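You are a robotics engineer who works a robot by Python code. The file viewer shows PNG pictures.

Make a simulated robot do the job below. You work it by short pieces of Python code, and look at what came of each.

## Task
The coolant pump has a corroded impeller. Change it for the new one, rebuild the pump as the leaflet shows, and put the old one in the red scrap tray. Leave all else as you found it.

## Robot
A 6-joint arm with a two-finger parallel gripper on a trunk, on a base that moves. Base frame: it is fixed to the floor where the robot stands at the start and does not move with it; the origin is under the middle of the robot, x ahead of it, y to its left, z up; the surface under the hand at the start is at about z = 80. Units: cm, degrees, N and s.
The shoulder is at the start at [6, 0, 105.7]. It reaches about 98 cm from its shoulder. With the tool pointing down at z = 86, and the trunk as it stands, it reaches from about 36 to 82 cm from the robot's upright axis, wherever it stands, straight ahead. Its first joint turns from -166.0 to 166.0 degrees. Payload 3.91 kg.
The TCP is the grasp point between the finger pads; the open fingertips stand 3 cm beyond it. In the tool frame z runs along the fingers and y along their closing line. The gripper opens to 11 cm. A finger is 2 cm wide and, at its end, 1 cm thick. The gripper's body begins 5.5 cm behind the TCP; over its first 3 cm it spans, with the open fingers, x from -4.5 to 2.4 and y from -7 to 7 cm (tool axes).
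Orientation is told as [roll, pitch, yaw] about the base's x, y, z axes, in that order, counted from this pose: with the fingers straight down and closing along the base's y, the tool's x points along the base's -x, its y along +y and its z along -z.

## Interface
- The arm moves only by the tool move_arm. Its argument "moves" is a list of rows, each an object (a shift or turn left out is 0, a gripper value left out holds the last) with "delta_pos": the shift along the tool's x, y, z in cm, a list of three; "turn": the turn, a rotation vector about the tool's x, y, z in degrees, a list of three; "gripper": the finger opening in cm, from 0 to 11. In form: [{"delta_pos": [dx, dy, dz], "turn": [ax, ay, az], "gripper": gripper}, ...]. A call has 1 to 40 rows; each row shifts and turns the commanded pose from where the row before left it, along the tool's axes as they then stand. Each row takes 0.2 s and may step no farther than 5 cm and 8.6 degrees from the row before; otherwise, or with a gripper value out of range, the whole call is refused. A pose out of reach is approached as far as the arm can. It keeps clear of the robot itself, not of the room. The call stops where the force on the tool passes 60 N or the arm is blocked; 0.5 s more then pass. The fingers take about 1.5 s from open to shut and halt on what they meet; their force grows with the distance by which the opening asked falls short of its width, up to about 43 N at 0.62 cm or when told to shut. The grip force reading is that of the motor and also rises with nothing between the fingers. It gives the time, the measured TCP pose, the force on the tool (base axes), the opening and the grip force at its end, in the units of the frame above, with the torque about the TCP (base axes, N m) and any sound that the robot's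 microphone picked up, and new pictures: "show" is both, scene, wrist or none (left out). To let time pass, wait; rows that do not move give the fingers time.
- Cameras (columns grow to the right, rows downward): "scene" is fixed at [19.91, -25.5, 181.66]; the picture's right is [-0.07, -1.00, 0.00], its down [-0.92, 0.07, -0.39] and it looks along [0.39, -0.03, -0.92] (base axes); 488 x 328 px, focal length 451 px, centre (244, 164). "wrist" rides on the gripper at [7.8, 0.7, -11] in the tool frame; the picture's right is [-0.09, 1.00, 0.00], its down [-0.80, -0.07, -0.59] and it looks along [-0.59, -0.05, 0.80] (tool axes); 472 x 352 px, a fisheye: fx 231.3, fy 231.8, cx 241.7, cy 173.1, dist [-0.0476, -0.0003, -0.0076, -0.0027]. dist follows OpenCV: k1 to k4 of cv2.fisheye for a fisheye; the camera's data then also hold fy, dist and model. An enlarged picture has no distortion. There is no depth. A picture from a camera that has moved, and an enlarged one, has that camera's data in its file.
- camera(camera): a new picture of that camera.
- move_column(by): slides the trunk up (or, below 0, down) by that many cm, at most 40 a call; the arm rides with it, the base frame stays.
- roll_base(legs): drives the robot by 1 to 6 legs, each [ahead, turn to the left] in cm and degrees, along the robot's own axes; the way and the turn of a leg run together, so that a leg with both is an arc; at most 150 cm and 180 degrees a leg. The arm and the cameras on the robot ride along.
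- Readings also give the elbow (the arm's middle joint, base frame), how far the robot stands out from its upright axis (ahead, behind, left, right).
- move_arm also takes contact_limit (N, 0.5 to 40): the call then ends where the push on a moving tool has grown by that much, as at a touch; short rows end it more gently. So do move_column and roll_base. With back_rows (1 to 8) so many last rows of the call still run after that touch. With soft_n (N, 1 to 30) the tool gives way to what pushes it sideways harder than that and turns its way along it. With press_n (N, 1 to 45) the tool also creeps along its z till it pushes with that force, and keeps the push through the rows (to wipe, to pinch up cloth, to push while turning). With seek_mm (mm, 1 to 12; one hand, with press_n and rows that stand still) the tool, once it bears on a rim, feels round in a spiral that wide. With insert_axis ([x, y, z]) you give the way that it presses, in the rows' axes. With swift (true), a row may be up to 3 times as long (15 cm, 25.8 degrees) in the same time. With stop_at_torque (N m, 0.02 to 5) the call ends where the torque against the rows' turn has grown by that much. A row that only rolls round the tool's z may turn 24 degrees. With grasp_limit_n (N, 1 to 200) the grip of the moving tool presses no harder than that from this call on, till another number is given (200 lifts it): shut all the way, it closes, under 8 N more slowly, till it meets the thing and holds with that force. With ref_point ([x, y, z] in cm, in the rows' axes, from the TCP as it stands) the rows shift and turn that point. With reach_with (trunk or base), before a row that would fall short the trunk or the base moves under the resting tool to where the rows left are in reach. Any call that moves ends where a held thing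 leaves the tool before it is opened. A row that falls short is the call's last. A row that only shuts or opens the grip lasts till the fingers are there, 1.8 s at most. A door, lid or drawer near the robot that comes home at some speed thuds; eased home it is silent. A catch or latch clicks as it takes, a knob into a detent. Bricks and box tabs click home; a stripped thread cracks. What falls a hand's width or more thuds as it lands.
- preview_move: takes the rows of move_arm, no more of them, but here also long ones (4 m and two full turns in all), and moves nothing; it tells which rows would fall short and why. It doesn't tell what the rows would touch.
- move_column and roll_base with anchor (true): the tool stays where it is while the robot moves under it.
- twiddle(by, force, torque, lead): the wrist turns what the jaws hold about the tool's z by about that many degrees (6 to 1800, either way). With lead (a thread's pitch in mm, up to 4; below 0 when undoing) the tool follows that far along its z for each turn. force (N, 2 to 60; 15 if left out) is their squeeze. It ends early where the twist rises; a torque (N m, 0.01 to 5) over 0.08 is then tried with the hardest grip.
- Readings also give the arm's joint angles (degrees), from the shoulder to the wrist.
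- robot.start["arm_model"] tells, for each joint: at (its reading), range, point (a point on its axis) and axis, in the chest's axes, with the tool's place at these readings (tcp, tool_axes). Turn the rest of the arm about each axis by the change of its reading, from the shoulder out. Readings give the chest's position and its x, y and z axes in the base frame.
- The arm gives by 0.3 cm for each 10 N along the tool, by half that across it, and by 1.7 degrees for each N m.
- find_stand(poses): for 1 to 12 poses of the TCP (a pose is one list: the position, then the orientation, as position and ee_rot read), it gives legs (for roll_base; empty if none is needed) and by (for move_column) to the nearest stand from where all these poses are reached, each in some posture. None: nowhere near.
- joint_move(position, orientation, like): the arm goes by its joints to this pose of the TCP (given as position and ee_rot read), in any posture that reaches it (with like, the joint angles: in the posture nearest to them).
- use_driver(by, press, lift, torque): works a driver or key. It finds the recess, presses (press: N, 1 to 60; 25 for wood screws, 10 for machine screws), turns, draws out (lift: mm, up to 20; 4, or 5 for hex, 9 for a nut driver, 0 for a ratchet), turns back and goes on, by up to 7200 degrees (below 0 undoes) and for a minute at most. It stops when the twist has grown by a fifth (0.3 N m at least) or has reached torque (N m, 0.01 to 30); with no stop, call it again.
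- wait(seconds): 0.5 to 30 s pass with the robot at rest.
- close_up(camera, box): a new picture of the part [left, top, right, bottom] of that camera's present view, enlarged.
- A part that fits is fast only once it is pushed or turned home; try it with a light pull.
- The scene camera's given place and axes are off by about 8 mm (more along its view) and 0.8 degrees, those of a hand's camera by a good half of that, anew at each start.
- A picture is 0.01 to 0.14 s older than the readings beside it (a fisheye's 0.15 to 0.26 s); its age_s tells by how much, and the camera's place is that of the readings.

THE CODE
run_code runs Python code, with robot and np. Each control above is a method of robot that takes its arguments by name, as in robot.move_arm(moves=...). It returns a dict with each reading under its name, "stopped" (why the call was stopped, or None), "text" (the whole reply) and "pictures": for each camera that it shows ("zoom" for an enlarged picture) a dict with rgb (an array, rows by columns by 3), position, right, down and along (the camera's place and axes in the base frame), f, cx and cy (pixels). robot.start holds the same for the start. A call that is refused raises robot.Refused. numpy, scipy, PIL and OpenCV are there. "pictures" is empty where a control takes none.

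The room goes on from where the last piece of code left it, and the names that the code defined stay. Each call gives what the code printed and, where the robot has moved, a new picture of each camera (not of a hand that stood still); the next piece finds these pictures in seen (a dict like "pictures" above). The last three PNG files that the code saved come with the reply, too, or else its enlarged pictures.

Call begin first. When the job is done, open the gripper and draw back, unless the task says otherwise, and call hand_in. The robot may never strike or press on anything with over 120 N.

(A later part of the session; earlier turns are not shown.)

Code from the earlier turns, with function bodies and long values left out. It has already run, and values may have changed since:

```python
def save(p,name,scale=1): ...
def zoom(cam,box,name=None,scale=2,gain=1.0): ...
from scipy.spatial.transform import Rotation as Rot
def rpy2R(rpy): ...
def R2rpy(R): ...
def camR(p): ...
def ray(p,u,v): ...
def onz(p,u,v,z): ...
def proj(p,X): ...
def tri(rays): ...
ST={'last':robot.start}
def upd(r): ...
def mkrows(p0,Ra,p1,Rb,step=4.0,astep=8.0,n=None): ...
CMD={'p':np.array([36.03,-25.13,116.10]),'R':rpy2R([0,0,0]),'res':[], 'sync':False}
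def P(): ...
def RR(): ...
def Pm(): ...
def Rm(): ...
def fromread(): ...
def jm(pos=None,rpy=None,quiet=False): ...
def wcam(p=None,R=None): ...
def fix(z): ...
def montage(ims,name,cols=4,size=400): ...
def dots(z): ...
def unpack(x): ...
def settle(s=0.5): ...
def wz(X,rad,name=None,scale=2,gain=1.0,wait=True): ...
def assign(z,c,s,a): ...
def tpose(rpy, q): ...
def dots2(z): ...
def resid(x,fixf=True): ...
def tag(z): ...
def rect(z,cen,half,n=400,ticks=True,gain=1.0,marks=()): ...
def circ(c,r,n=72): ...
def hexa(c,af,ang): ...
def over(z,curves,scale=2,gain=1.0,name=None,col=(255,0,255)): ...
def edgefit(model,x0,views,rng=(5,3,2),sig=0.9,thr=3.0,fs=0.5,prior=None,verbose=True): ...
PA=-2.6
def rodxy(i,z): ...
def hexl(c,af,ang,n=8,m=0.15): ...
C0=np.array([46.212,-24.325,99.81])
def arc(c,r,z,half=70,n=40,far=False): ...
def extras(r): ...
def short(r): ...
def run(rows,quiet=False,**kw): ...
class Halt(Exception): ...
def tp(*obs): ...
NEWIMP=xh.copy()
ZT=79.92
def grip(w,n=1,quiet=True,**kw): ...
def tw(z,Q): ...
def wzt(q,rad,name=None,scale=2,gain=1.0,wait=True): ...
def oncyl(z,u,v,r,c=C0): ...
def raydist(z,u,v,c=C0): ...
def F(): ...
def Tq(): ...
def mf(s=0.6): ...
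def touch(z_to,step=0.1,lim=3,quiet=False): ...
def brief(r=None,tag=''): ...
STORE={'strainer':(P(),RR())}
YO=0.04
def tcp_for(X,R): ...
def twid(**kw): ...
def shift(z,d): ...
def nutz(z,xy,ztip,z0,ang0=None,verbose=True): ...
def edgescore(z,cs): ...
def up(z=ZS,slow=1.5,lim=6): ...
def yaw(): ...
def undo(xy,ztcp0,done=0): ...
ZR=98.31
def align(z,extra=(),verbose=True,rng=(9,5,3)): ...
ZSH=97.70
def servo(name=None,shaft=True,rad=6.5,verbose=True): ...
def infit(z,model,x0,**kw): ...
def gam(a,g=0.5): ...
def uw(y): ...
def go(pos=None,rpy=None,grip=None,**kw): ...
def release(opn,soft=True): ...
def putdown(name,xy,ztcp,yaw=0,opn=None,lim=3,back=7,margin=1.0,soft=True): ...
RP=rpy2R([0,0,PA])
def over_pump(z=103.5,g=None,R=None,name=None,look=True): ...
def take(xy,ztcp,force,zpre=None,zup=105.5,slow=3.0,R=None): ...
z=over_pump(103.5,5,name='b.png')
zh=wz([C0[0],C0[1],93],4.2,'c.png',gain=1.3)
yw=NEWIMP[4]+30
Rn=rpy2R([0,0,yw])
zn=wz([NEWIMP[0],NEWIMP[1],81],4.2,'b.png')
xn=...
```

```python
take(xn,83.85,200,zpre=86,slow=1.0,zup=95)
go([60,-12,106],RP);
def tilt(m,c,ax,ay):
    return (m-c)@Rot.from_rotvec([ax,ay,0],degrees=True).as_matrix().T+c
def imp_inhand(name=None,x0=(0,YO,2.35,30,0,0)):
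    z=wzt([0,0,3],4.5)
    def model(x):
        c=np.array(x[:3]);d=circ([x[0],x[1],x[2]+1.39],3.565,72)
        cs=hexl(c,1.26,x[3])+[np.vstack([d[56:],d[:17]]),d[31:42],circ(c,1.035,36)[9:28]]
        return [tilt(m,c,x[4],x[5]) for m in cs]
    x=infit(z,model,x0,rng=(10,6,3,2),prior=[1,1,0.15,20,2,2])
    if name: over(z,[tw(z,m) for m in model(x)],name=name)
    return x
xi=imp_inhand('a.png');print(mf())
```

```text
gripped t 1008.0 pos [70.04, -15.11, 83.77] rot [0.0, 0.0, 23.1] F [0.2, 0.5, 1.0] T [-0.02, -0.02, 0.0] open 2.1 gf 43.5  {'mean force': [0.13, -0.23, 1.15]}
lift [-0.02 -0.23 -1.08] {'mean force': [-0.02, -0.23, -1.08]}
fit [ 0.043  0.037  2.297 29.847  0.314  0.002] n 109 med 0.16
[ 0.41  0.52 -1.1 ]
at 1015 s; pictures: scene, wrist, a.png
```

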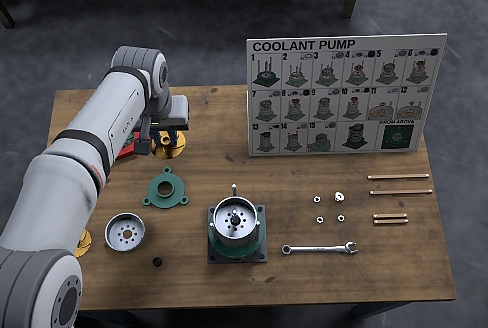

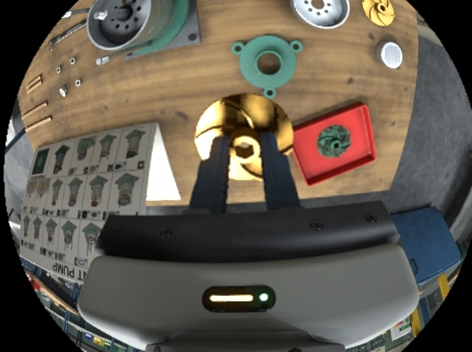

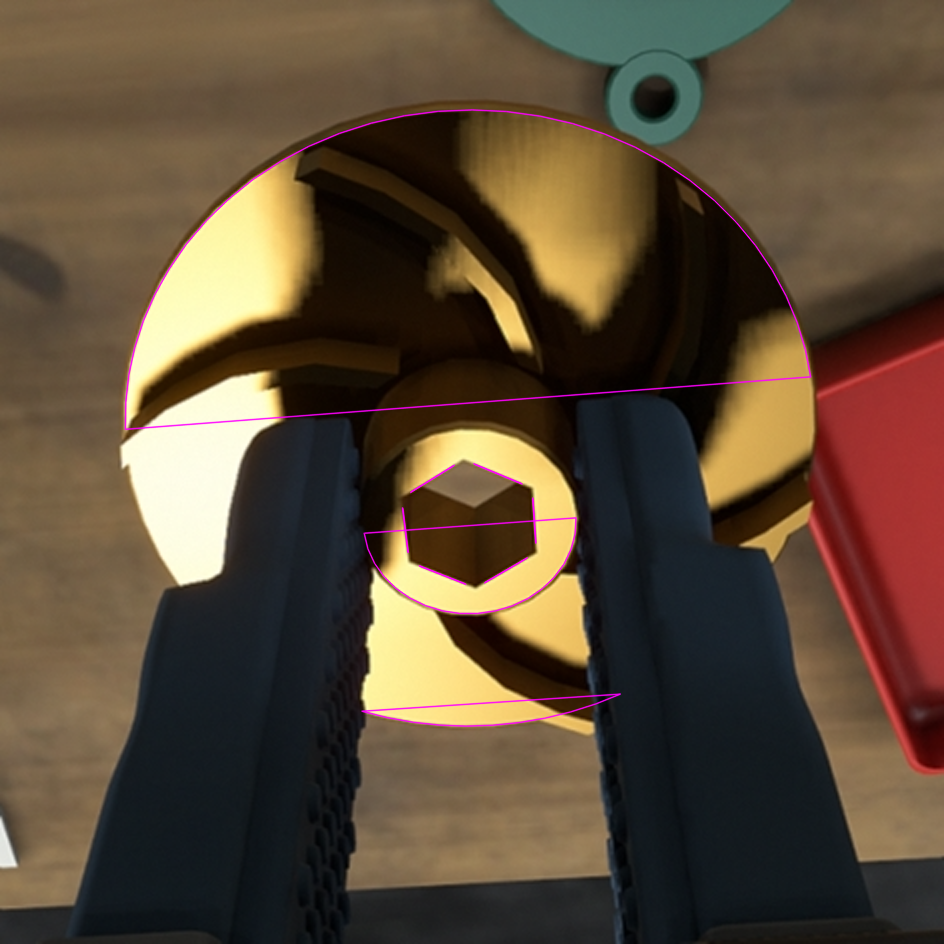

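```python
def servo(name=None,shaft=True,rad=6.5,verbose=True,rods=(0,1,2)):
    z=wz([C0[0],C0[1],97.8],rad)
    def m(x,z_): return [circ(rodxy(i,ZR)-x,0.3,30) for i in rods]+([circ([C0[0],C0[1],ZSH],0.3,30)-x] if shaft else [])
    x=edgefit(m,[0,0,0],[z],rng=(9,5,3),prior=[0.05]*3,verbose=False);shift(z,x)
    if name: over(z,m(np.zeros(3),z),name=name)
    d=z['tp']-P()
    if verbose: print('servo',d,'meas-true',Pm()-z['tp'],'rot',R2rpy(z['tR']))
    if np.linalg.norm(d)>0.35: raise Halt('servo off')
    CMD['p']=z['tp'].copy();return z
def at(X,q,R): return np.array(X,float)-R@np.array(q,float)
def ease(z_to,f0,step=0.5,lim=5,gain=0.012,dead=0.8,verbose=True,sub=0.1):
    """down in short legs, nulling the side force; returns True at a touch"""
    while P()[2]>z_to+1e-3:
        hit=touch(max(z_to,P()[2]-step),step=sub,lim=lim)
        f=mf()-f0
        if verbose: print('  z',P()[2].round(2),'meas',Pm(),'dF',f,'hit' if hit else '')
        if hit: return True
        s=np.where(np.abs(f[:2])>dead,f[:2],0)*gain
        if s.any(): go(P()+np.r_[np.clip(s,-0.08,0.08),0])
    return False
qb=np.array([xi[0],xi[1],xi[2]+1.59])
go(at([C0[0],C0[1],101],qb,RP));go(at([C0[0],C0[1],98.8],qb,RP));jm()
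z=servo('a.png',shaft=False,rods=(1,2),rad=7)
go(at([C0[0],C0[1],98.2],qb,RP))
z=servo('b.png',shaft=False,rods=(1,2),rad=7)
f0=mf(1.0);print(f0)
```

```text
t 1017.7 pos [46.18, -24.34, 102.72] rot [0.0, 0.1, -2.6] F [0.3, -0.2, -1.2] T [0.0, 0.02, 0.01] open 2.1 gf 43.2  
servo [-0.028  0.007  0.078] meas-true [-0.045  0.017 -0.035] rot [ 0.139  0.009 -2.599]
servo [ 0.001  0.001 -0.021] meas-true [-0.013 -0.067  0.033] rot [ 0.122 -0.004 -2.671]
[-0.06 -0.25 -1.18]
at 1020 s; pictures: scene, wrist, a.png, b.png
```

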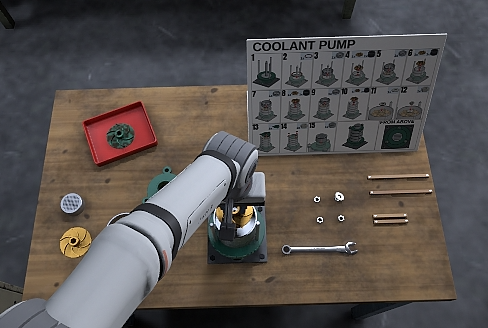

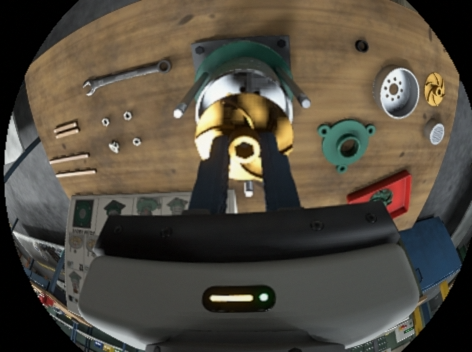

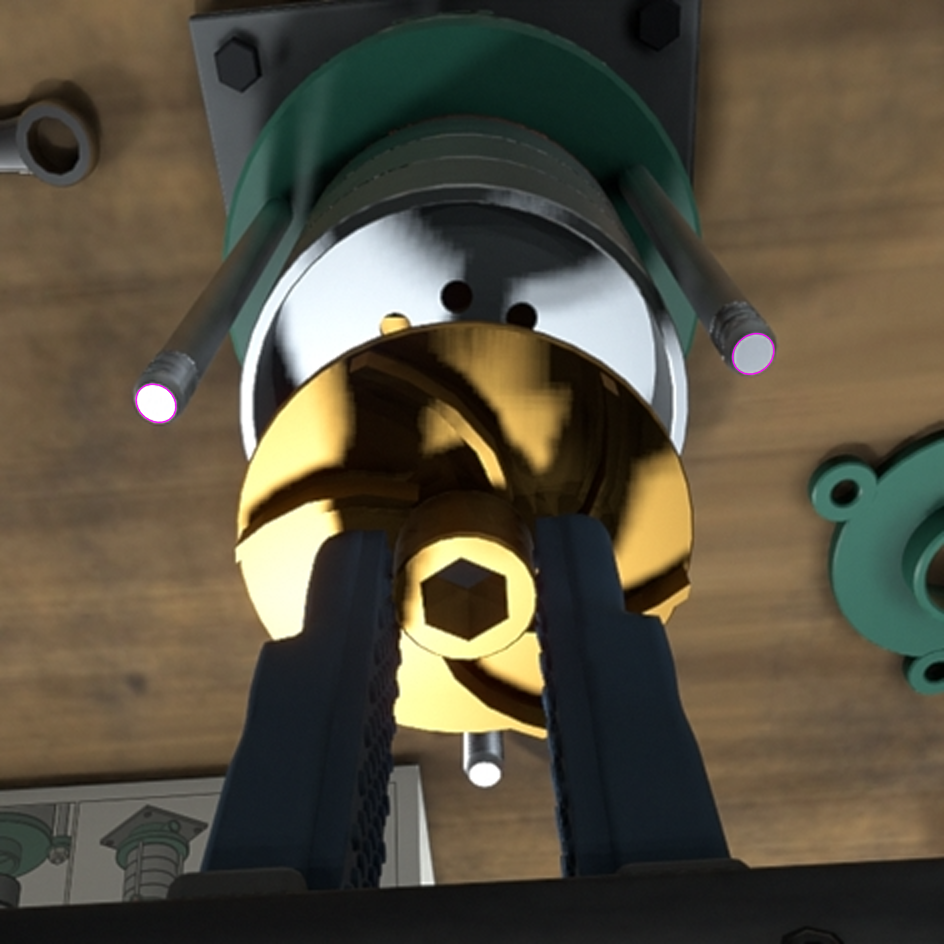

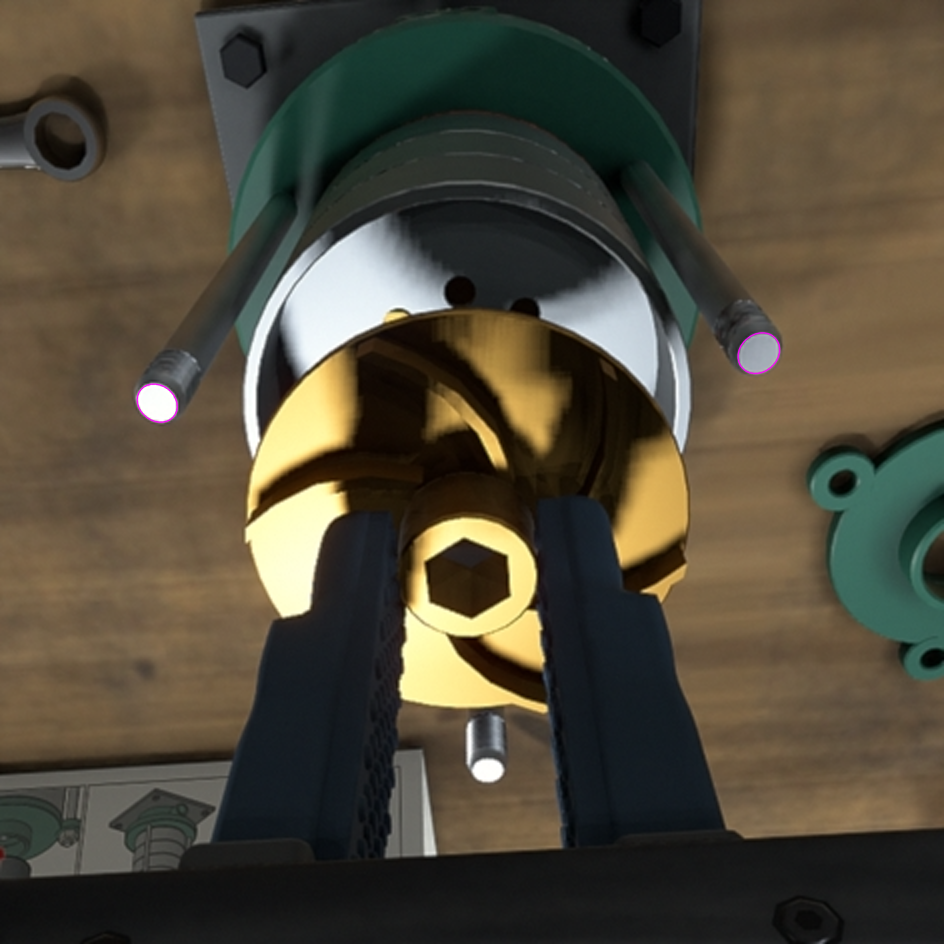

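```python
hit=ease(96.6+qb[2],f0,step=0.8)
z=servo('a.png',shaft=False,rad=7)
go(at([C0[0],C0[1],96.6],qb,RP))
hit=ease(95.5,f0,step=0.5)
z=servo('b.png',rods=(1,2),rad=7)
print(P()[2]-qb[2])
```

```text
z 101.27 meas [ 46.22 -24.25 101.26] dF [0.09 0.05 0.33] 
  z 100.49 meas [ 46.23 -24.36 100.41] dF [0.16 0.27 0.27] 
servo [ 0.006  0.037 -0.034] meas-true [-0.029 -0.034 -0.033] rot [ 0.146 -0.045 -2.79 ]
  z 99.99 meas [ 46.31 -24.54  99.84] dF [-0.47  0.34  0.13] 
  z 99.49 meas [ 46.3  -24.28  99.38] dF [0.28 0.38 0.57] 
  z 98.99 meas [ 46.24 -24.48  98.98] dF [-0.23 -0.05  0.24] 
  z 98.49 meas [ 46.29 -24.38  98.47] dF [-0.06  0.47  0.24] 
  z 97.99 meas [ 46.21 -24.44  97.92] dF [0.03 0.13 0.34] 
  z 97.49 meas [ 46.16 -24.48  97.49] dF [0.95 0.5  0.12] 
  z 96.99 meas [ 46.2  -24.53  96.95] dF [-0.1   0.19 -0.07] 
  z 96.49 meas [ 46.34 -24.39  96.48] dF [-0.1   0.4   0.11] 
  z 95.99 meas [ 46.19 -24.53  95.94] dF [-0.11  0.56 -0.1 ] 
 t 1046.3 pos [46.21, -24.52, 95.89] rot [0.0, 0.1, -2.6] F [-0.7, -1.1, 0.9] T [0.0, 0.02, 0.02] open 2.1 gf 42.7 STOP: stopped in row 5: the force on the tool changed by as much as was asked; the commanded pos 
  z 95.89 meas [ 46.21 -24.52  95.89] dF [-0.39  0.27  2.05] hit
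servo [ 0.054 -0.018 -0.009] meas-true [-0.108 -0.138  0.009] rot [ 0.145  0.036 -2.631]
91.99432695297897
at 1047 s; pictures: scene, wrist, a.png, b.png
```

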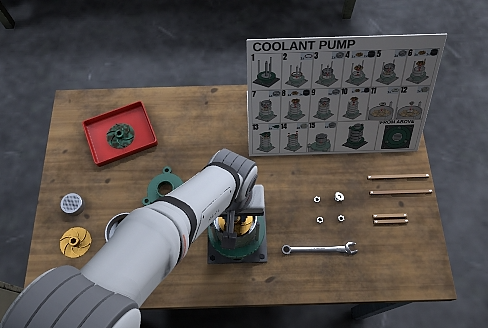

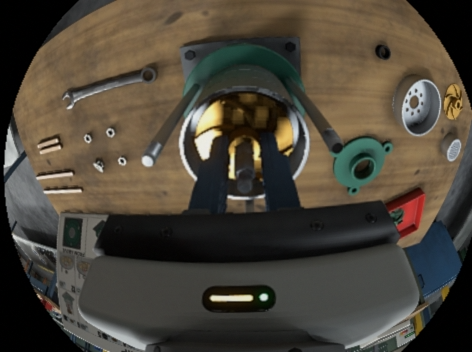

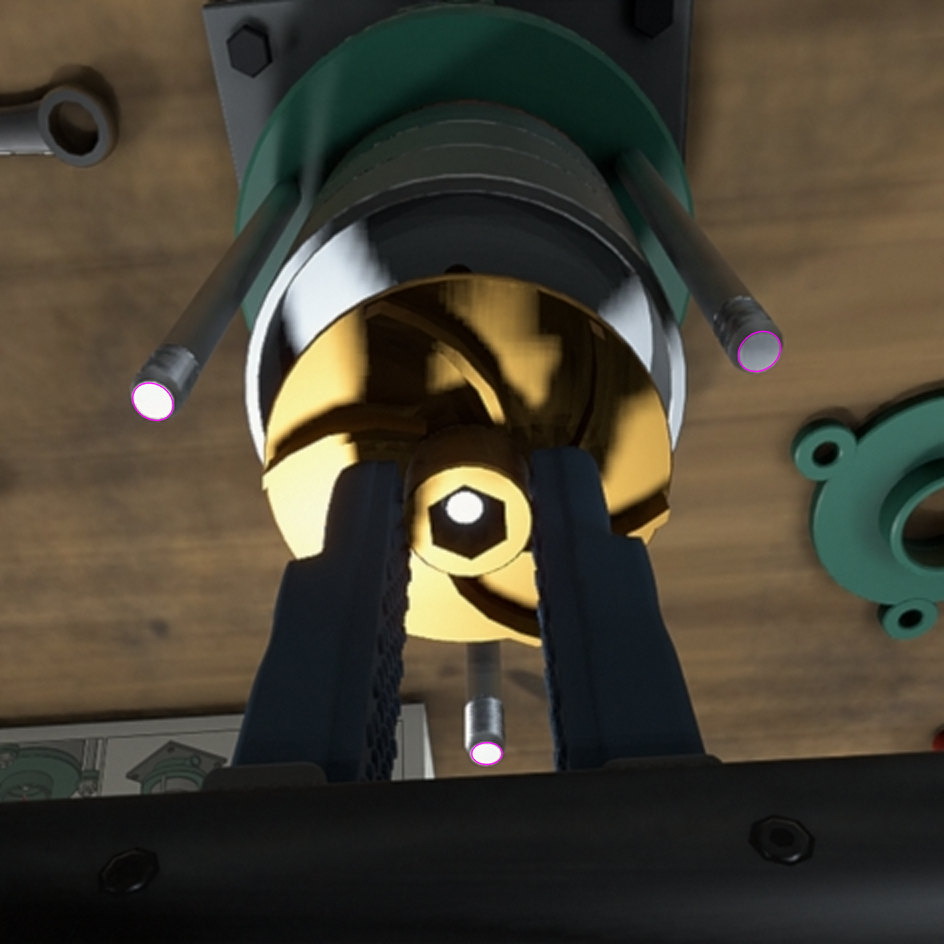

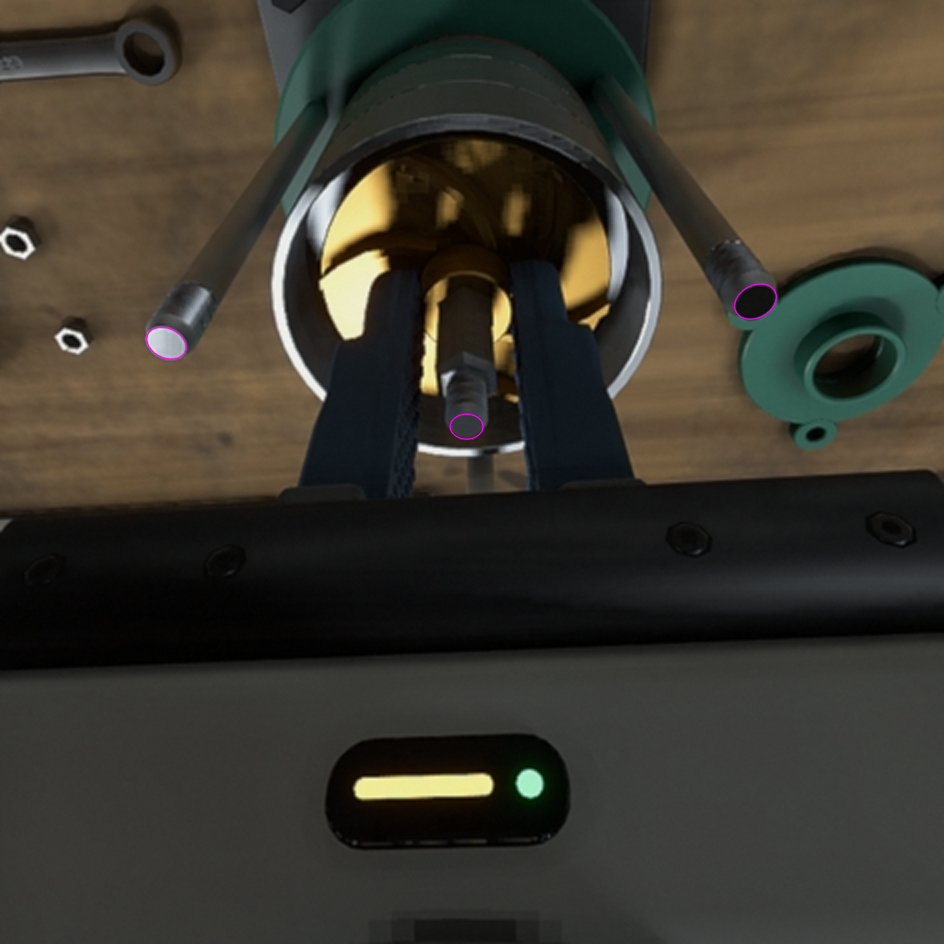

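```python
def nudge(d=0.2):
    p=P();go(p+[0,0,-d]);f=mf();print('nudge',f,Pm(),extras(ST['last']));go(p)
nudge(0.2)
release(3.1)
up(z=103.5,slow=5)
z=over_pump(103.5,5,name='a.png')
zh=wz([C0[0],C0[1],93],4.2,'b.png');zh['tp']=z['tp'].copy();fix(zh)
x3=edgefit(lambda x,z:[arc(x[:3],3.565,z,179)],np.r_[C0[:2],92.26],[zh],rng=(6,4,2))
xr3=edgefit(lambda x,z:[circ(x[:3],4.21)],np.r_[C0[:2],93.63],[z],rng=(6,4,2))
p,R,o=STORE['cas4']
go([p[0],p[1],104.5],R,grip=10.2);go([p[0],p[1],90]);jm()
zk=wz([p[0],p[1],82],5.5,'c.png')
xk=edgefit(lambda x,z:[circ([x[0],x[1],ZT+2.78],4.21)],p[:2],[zk],rng=(10,6,3,2))
```

```text
nudge [ 0.   -0.09  4.97] [ 46.24 -24.45  95.87] {'mean force': [0.0, -0.09, 4.97]}
servo [-0.026  0.009  0.039] meas-true [-0.045 -0.134 -0.019] rot [ 0.088  0.061 -2.572]
fit [ 46.239 -24.313  92.228] n 31 med 0.23
fit [ 46.286 -24.335  93.599] n 72 med 0.22
 t 1061.8 pos [47.88, 1.0, 90.04] rot [0.0, 0.3, -2.6] F [-0.7, -0.9, -0.1] T [0.04, 0.01, 0.03] open 10.23 gf 0.1  
fit [48.053  1.07 ] n 71 med 0.62
at 1062 s; pictures: scene, wrist, a.png, b.png, c.png
```

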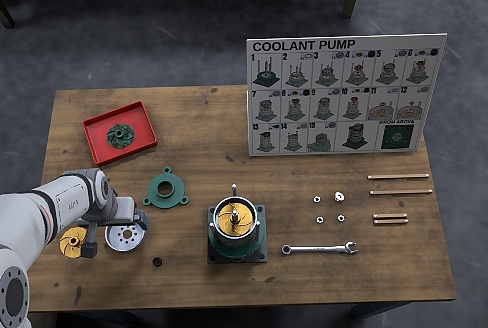

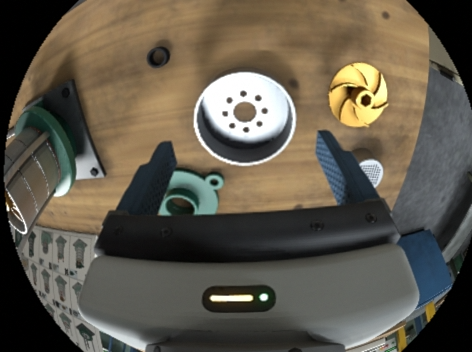

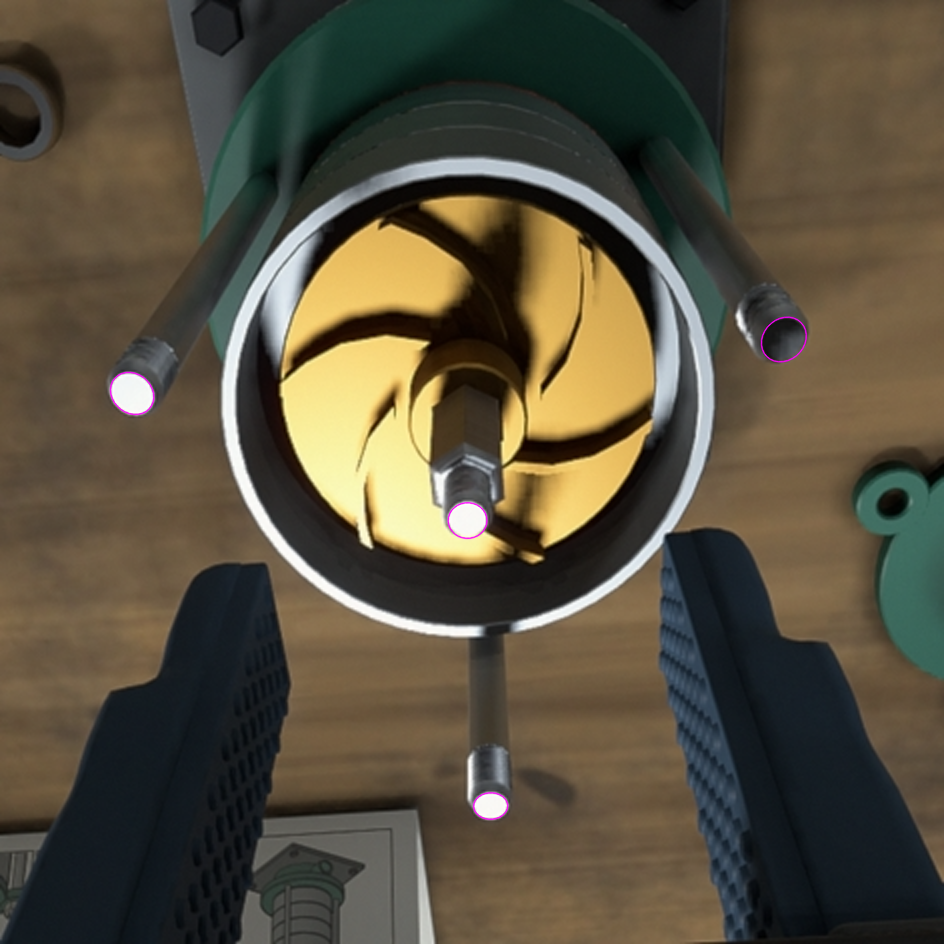

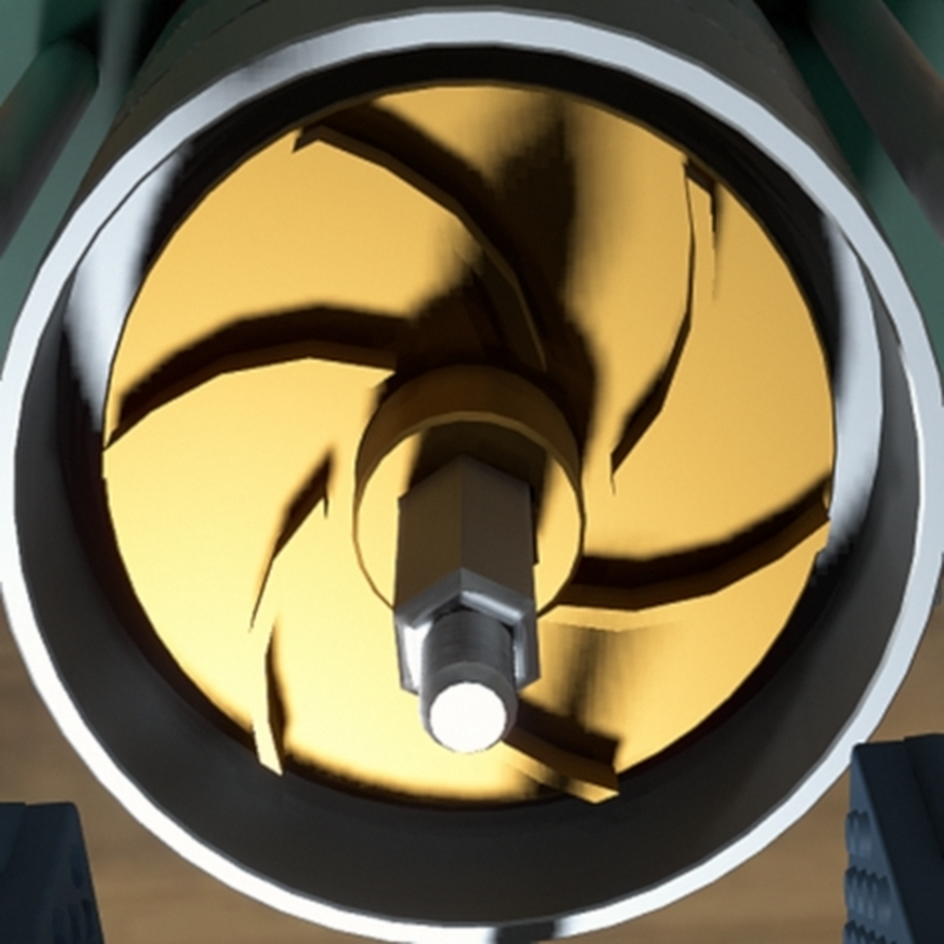

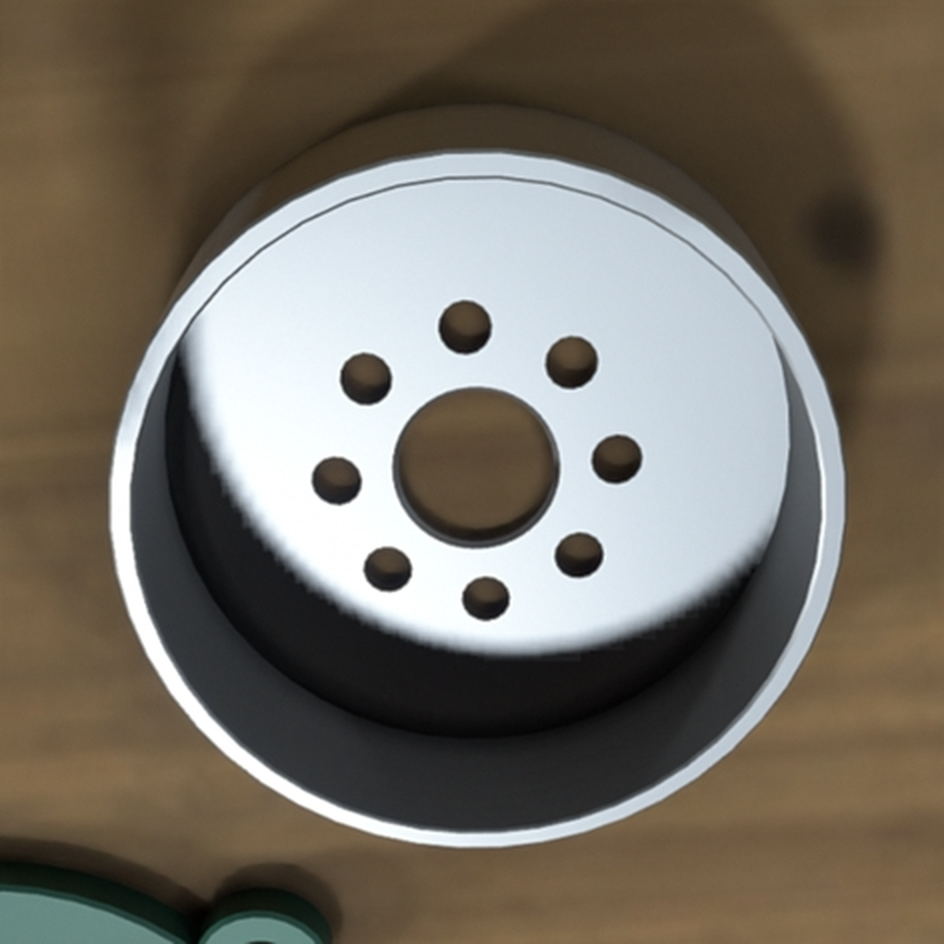

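```python
take(xk,83.85,200,zpre=87,slow=1.0,zup=106)
def cas_inhand(name=None):
    z=wzt([0,0,2.5],5.5)
    def model(x):
        c=np.array(x[:3]);cs=[circ(c,4.21,72),circ(c+[0,0,2.5],1.134,36)]
        return [tilt(m,c,x[3],x[4]) for m in cs]
    x=infit(z,model,[0,YO,1.12,0,0],rng=(10,6,3,2),prior=[1,1,0.15,2,2])
    if name: over(z,[tw(z,m) for m in model(x)],name=name)
    return x
xi=cas_inhand('a.png')
qb=np.array([xi[0],xi[1],xi[2]+2.78])
CK=np.array([46.26,-24.33])
go(at([*CK,102],qb,RP));go(at([*CK,99.0],qb,RP));jm()
z=servo('b.png',shaft=False,rods=(1,2),rad=7)
go(at([*CK,98.6],qb,RP))
f0=mf(1.0);print(f0)
```

```text
gripped t 1069.5 pos [47.97, 1.0, 83.79] rot [-0.1, 0.2, -2.6] F [-0.9, 1.2, 2.4] T [0.01, -0.14, 0.02] open 8.97 gf 42.5  {'mean force': [-0.25, 0.07, 1.8]}
lift [-0.27 -0.12 -3.26] {'mean force': [-0.27, -0.12, -3.26]}
fit [ 0.016  0.043  1.017  0.059 -0.024] n 107 med 0.23
 t 1077.4 pos [46.22, -24.37, 102.88] rot [-0.1, 0.2, -2.6] F [-0.7, 0.2, -1.8] T [0.01, 0.0, -0.02] open 8.97 gf 42.6  
servo [0.021 0.049 0.002] meas-true [-0.075 -0.066  0.081] rot [ 0.112  0.213 -2.623]
[ 0.02  0.21 -2.71]
at 1080 s; pictures: scene, wrist, a.png, b.png
```

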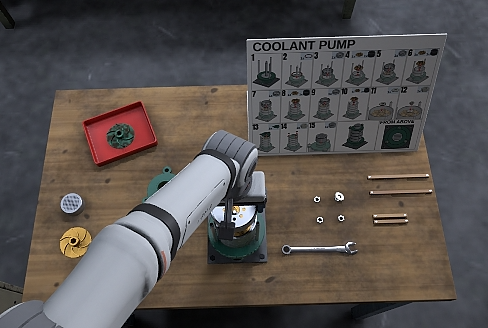

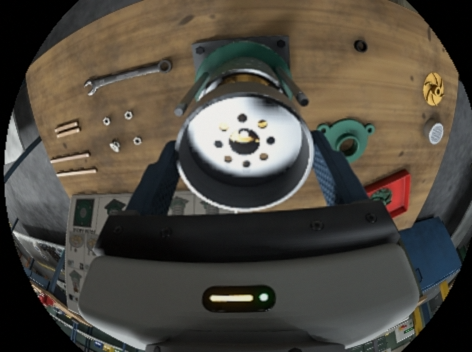

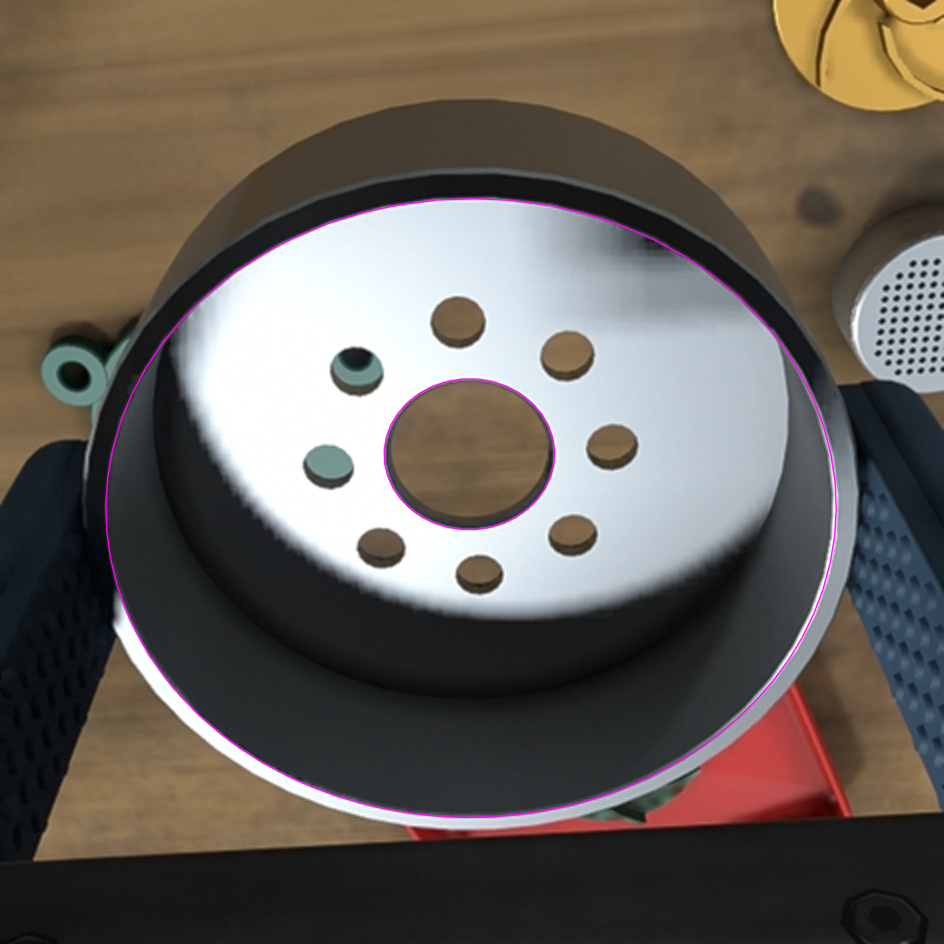

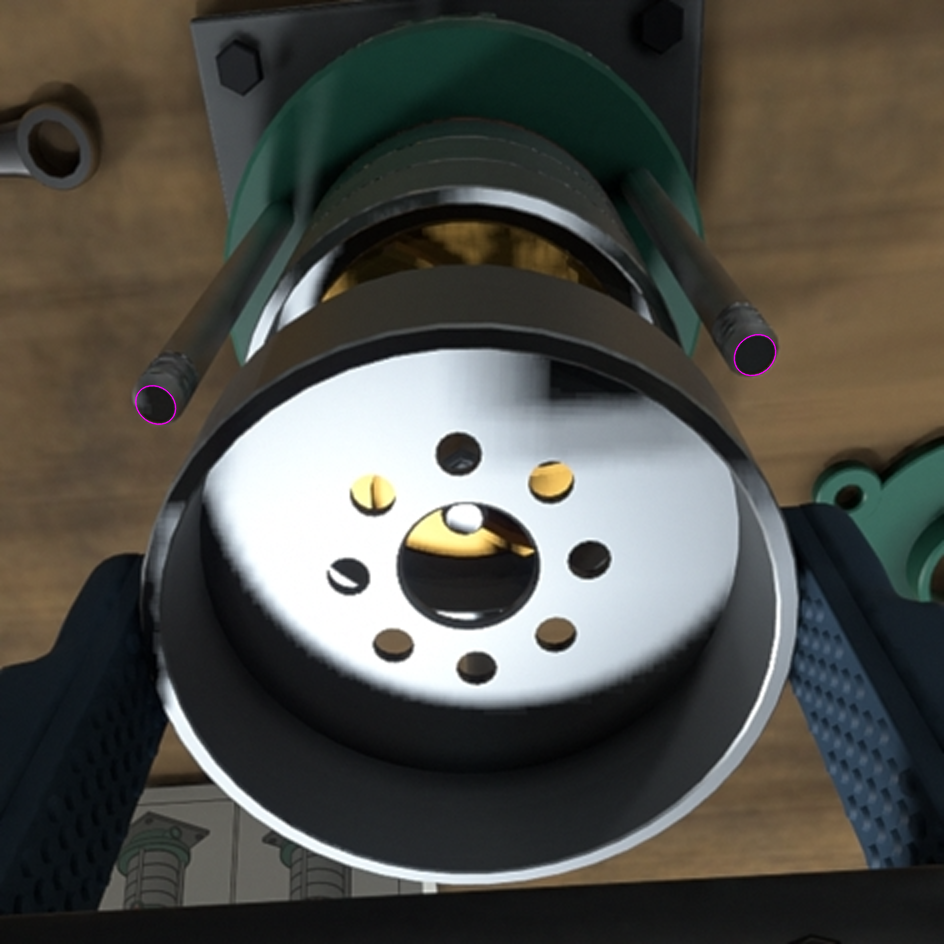

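```python
hit=ease(94.4+qb[2],f0,step=1.1,sub=0.2)
assert not hit
z=servo('a.png',rods=(1,2),rad=7)
go(at([*CK,94.2],qb,RP))
hit=ease(93.2+qb[2],f0,step=1.0,sub=0.06,lim=5)
z=servo(rods=(1,2),rad=7)
print('bottom',P()+RR()@qb)
nudge(0.2)
release(10.2,soft=False)
up(z=103.5,slow=2.5)
z=over_pump(103.5,None,name='b.png')
xr=edgefit(lambda x,z:[circ(x[:3],4.21),circ([x[0],x[1],x[2]-2.5],1.134,36)],np.r_[CK,96.4],[z],rng=(5,3,2))
```

```text
z 101.3 meas [ 46.39 -24.42 101.27] dF [-0.05  0.01 -0.38] 
  z 100.2 meas [ 46.31 -24.44 100.3 ] dF [-0.23 -0.35  0.  ] 
  z 99.1 meas [ 46.24 -24.37  99.16] dF [-0.25 -0.62 -0.31] 
  z 98.2 meas [ 46.21 -24.52  98.25] dF [ 0.31 -0.3  -0.14] 
servo [ 0.012 -0.042  0.144] meas-true [-0.076 -0.105 -0.09 ] rot [ 0.075  0.056 -2.619]
 t 1092.4 pos [46.29, -24.45, 97.47] rot [-0.1, 0.2, -2.6] F [-0.3, 0.3, -1.5] T [-0.01, 0.03, 0.01] open 8.97 gf 42.5 STOP: stopped in row 13: the force on the tool changed by as much as was asked; the commanded po 
  z 97.47 meas [ 46.29 -24.45  97.47] dF [-0.11 -0.54  0.75] hit
servo [0.014 0.011 0.01 ] meas-true [ 0.002 -0.088 -0.01 ] rot [ 0.154  0.109 -2.592]
bottom [ 46.274 -24.319  93.684]
nudge [1.61 0.26 2.86] [ 46.26 -24.45  97.47] {'mean force': [1.61, 0.26, 2.86]}
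servo [-0.049  0.015  0.013] meas-true [ 0.039 -0.13   0.007] rot [ 0.102  0.11  -2.591]
fit [ 46.201 -24.322  96.395] n 105 med 0.29
at 1100 s; pictures: scene, wrist, a.png, b.png
```

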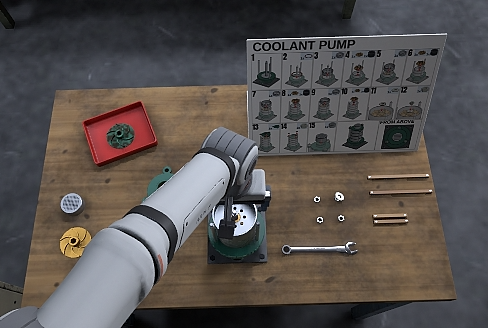

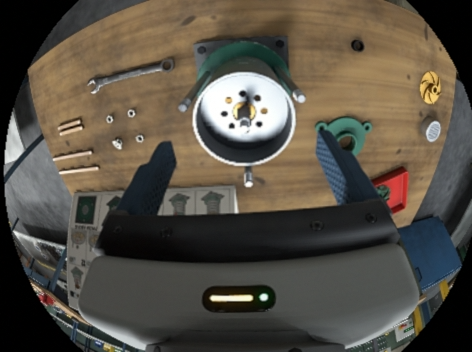

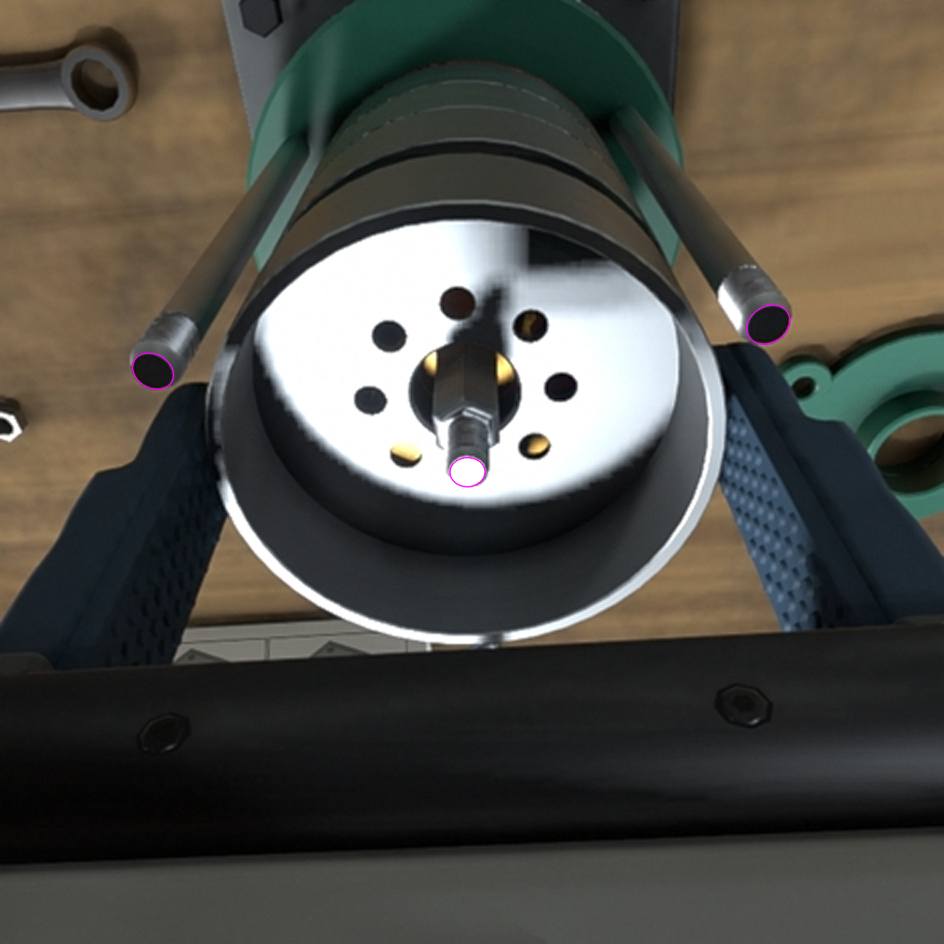

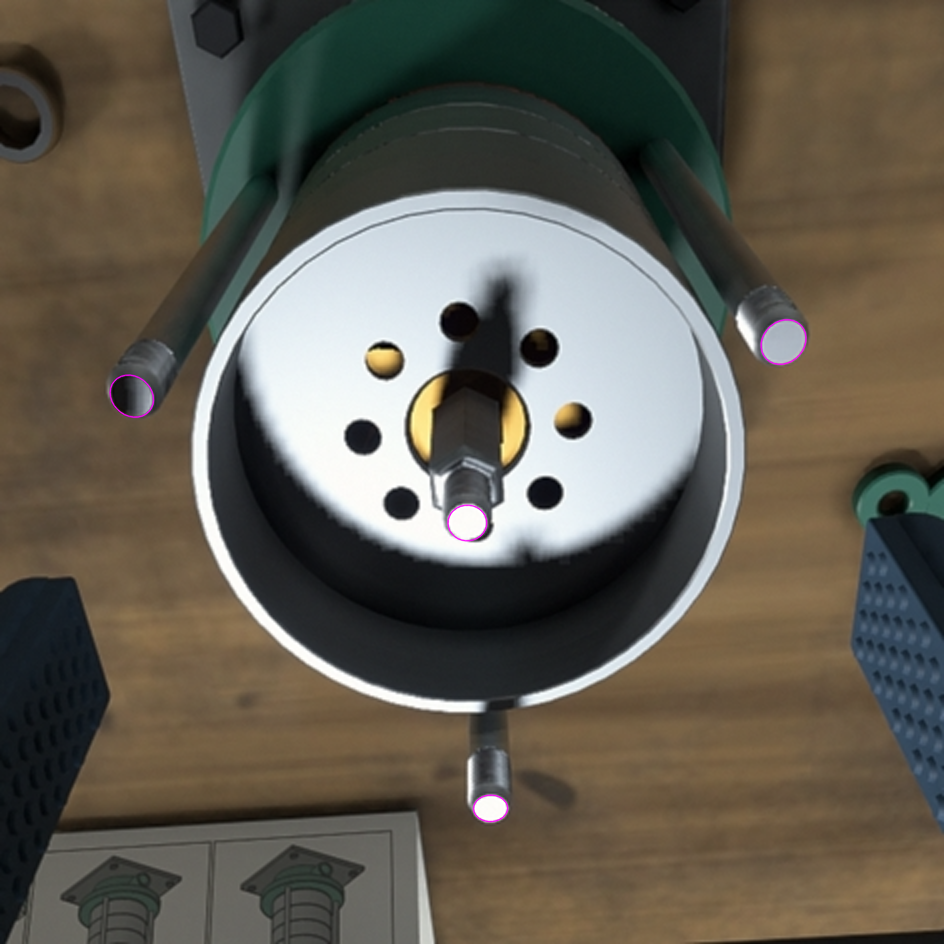

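```python
p,R,o=STORE['sp4']
go([p[0],p[1],104.5],R,grip=3.0);go([p[0],p[1],88]);jm()
zk=wz([p[0],p[1],80.8],2.2);zk['rgb']=gam(zk['rgb'],0.6)
xk=edgefit(lambda x,z:[arc([x[0],x[1],ZT+1.17],0.96,z,100,far=True),arc([x[0],x[1],ZT+0.03],0.98,z,70)],p[:2],[zk],rng=(12,6,3,2))
take(xk,83.32,25,zpre=86,slow=1.0,zup=92)
def sp_inhand(name=None):
    z=wzt([0,0,2.7],2.0);z['rgb']=gam(z['rgb'],0.6)
    def model(x):
        c=np.array(x[:3]);o=circ(c,0.94,48);b=circ(c+[0,0,1.15],0.98,48)
        cs=[o[14:35],np.vstack([b[40:],b[:9]]),np.vstack([circ(c,0.77,48)[38:],circ(c,0.77,48)[:11]])]
        return [tilt(m,c,x[3],x[4]) for m in cs]
    x=infit(z,model,[0,YO,2.2,0,0],rng=(12,6,3,2),prior=[1,1,0.05,0.3,0.3])
    if name: over(z,[tw(z,m) for m in model(x)],name=name)
    return x
xi=sp_inhand('a.png')
qb=np.array([xi[0],xi[1],xi[2]+1.2])
go([P()[0],P()[1],105]);go(at([*C0[:2],101.5],qb,RP),RP);go(at([*C0[:2],99.0],qb,RP));jm()
z=servo('b.png',shaft=False,rad=7)
go(at([*C0[:2],98.2],qb,RP))
f0=mf(1.0);print(f0)
```

```text
t 1103.8 pos [40.92, -6.06, 87.88] rot [0.2, -0.1, -2.7] F [-0.4, -0.2, -0.3] T [0.0, -0.02, 0.01] open 2.98 gf 0.0  
fit [40.991 -5.959] n 63 med 0.29
gripped t 1110.4 pos [40.92, -6.05, 83.18] rot [0.1, -0.1, -2.7] F [-0.3, 0.1, 0.0] T [-0.03, -0.05, -0.02] open 1.91 gf 22.5  {'mean force': [-0.22, 0.15, 0.2]}
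lift [ 0.17  0.08 -0.44] {'mean force': [0.17, 0.08, -0.44]}
fit [ 0.024  0.032  1.985 -0.109  0.625] n 57 med 0.34
 t 1118.2 pos [46.3, -24.55, 102.2] rot [0.1, -0.1, -2.7] F [0.0, -0.1, 0.0] T [0.02, 0.04, -0.01] open 1.91 gf 22.0  
servo [ 0.008 -0.005  0.035] meas-true [ 0.068 -0.188 -0.02 ] rot [ 0.163 -0.044 -2.748]
[-0.09 -0.04 -0.3 ]
at 1120 s; pictures: scene, wrist, a.png, b.png
```

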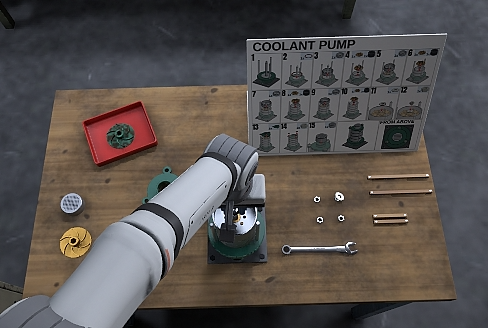

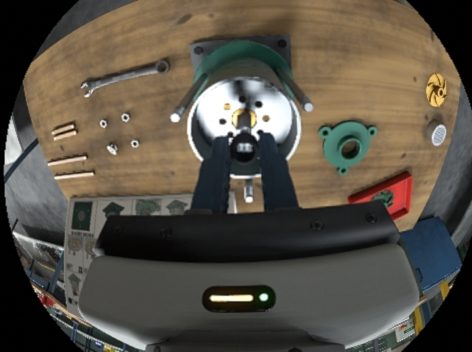

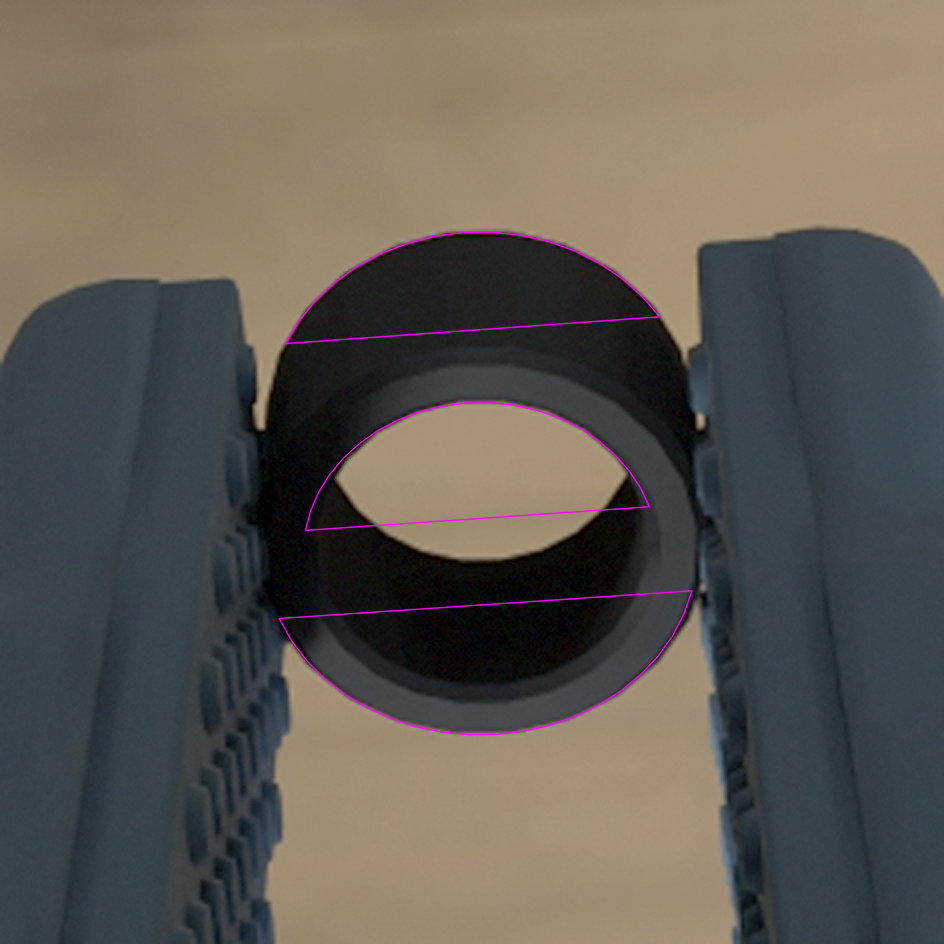

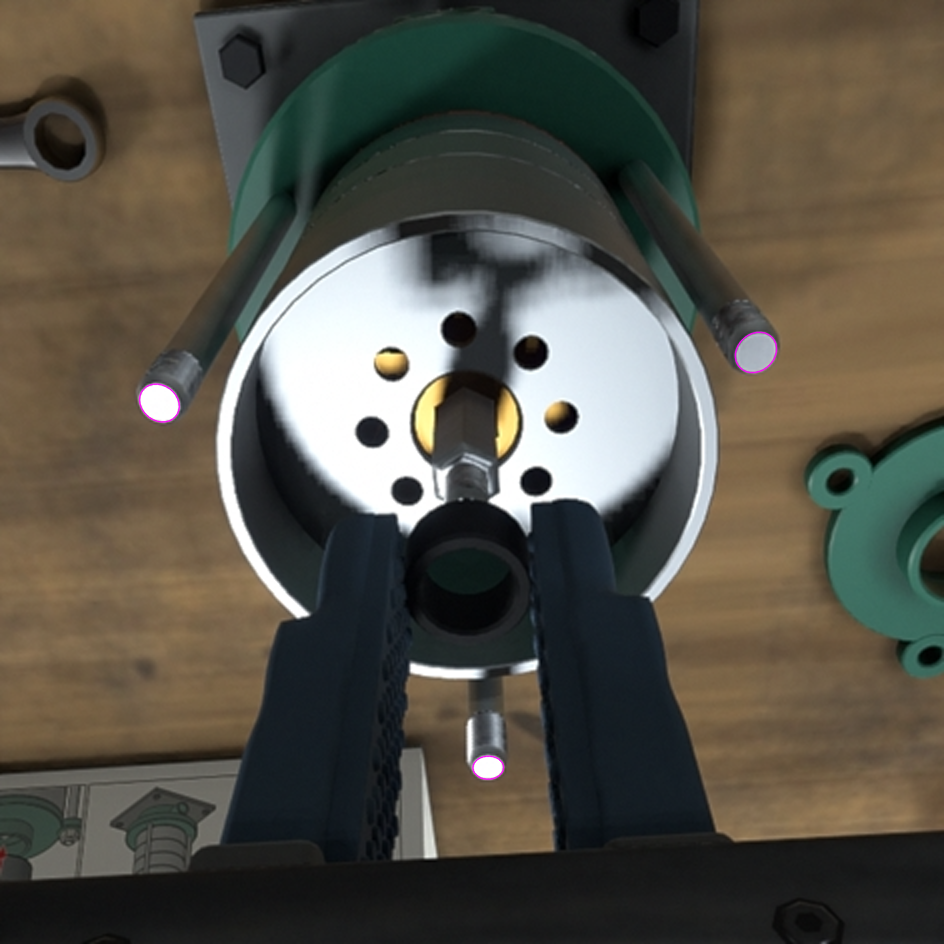

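```python
qb=np.array([-0.02,0.035,3.27])
go(at([*C0[:2],98.0],qb,RP))
hit=ease(96.7+qb[2],f0,step=0.8,sub=0.2,lim=4)
z=servo(rad=7)
go(at([*C0[:2],96.7],qb,RP))
hit=ease(93.3+qb[2],f0,step=0.6,lim=4)
z=servo('a.png',rods=(1,2),rad=7)
print('bottom',P()+RR()@qb,'tips',P()[2]-3)
```

```text
z 100.47 meas [ 46.09 -24.34 100.49] dF [ 0.07  0.03 -0.06] 
  z 99.97 meas [ 46.15 -24.27  99.79] dF [0.19 0.29 0.47] 
servo [-0.006  0.053 -0.014] meas-true [-0.034  0.036 -0.166] rot [ 0.235 -0.152 -2.624]
  z 99.37 meas [ 46.14 -24.38  99.29] dF [ 0.04 -0.1   0.08] 
  z 98.77 meas [ 46.19 -24.25  98.64] dF [-0.13  0.3   0.11] 
  z 98.17 meas [ 46.3  -24.38  98.08] dF [ 0.04 -0.15  0.28] 
  z 97.57 meas [ 46.23 -24.37  97.5 ] dF [-0.01  0.35  0.17] 
  z 96.97 meas [ 46.05 -24.43  96.97] dF [ 0.03 -0.26  0.25] 
 t 1137.5 pos [46.04, -24.44, 96.97] rot [0.1, -0.1, -2.7] F [0.2, -0.1, 0.8] T [0.01, 0.02, -0.03] open 1.91 gf 22.6 STOP: stopped in row 4: the force on the tool changed by as much as was asked; the commanded pos 
  z 96.97 meas [ 46.08 -24.35  96.9 ] dF [ 0.27 -0.09  1.19] hit
servo [-0.047 -0.008 -0.01 ] meas-true [-0.043  0.017 -0.06 ] rot [ 0.159 -0.156 -2.787]
bottom [ 46.165 -24.333  93.69 ] tips 93.96018082915911
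at 1139 s; pictures: scene, wrist, a.png
```

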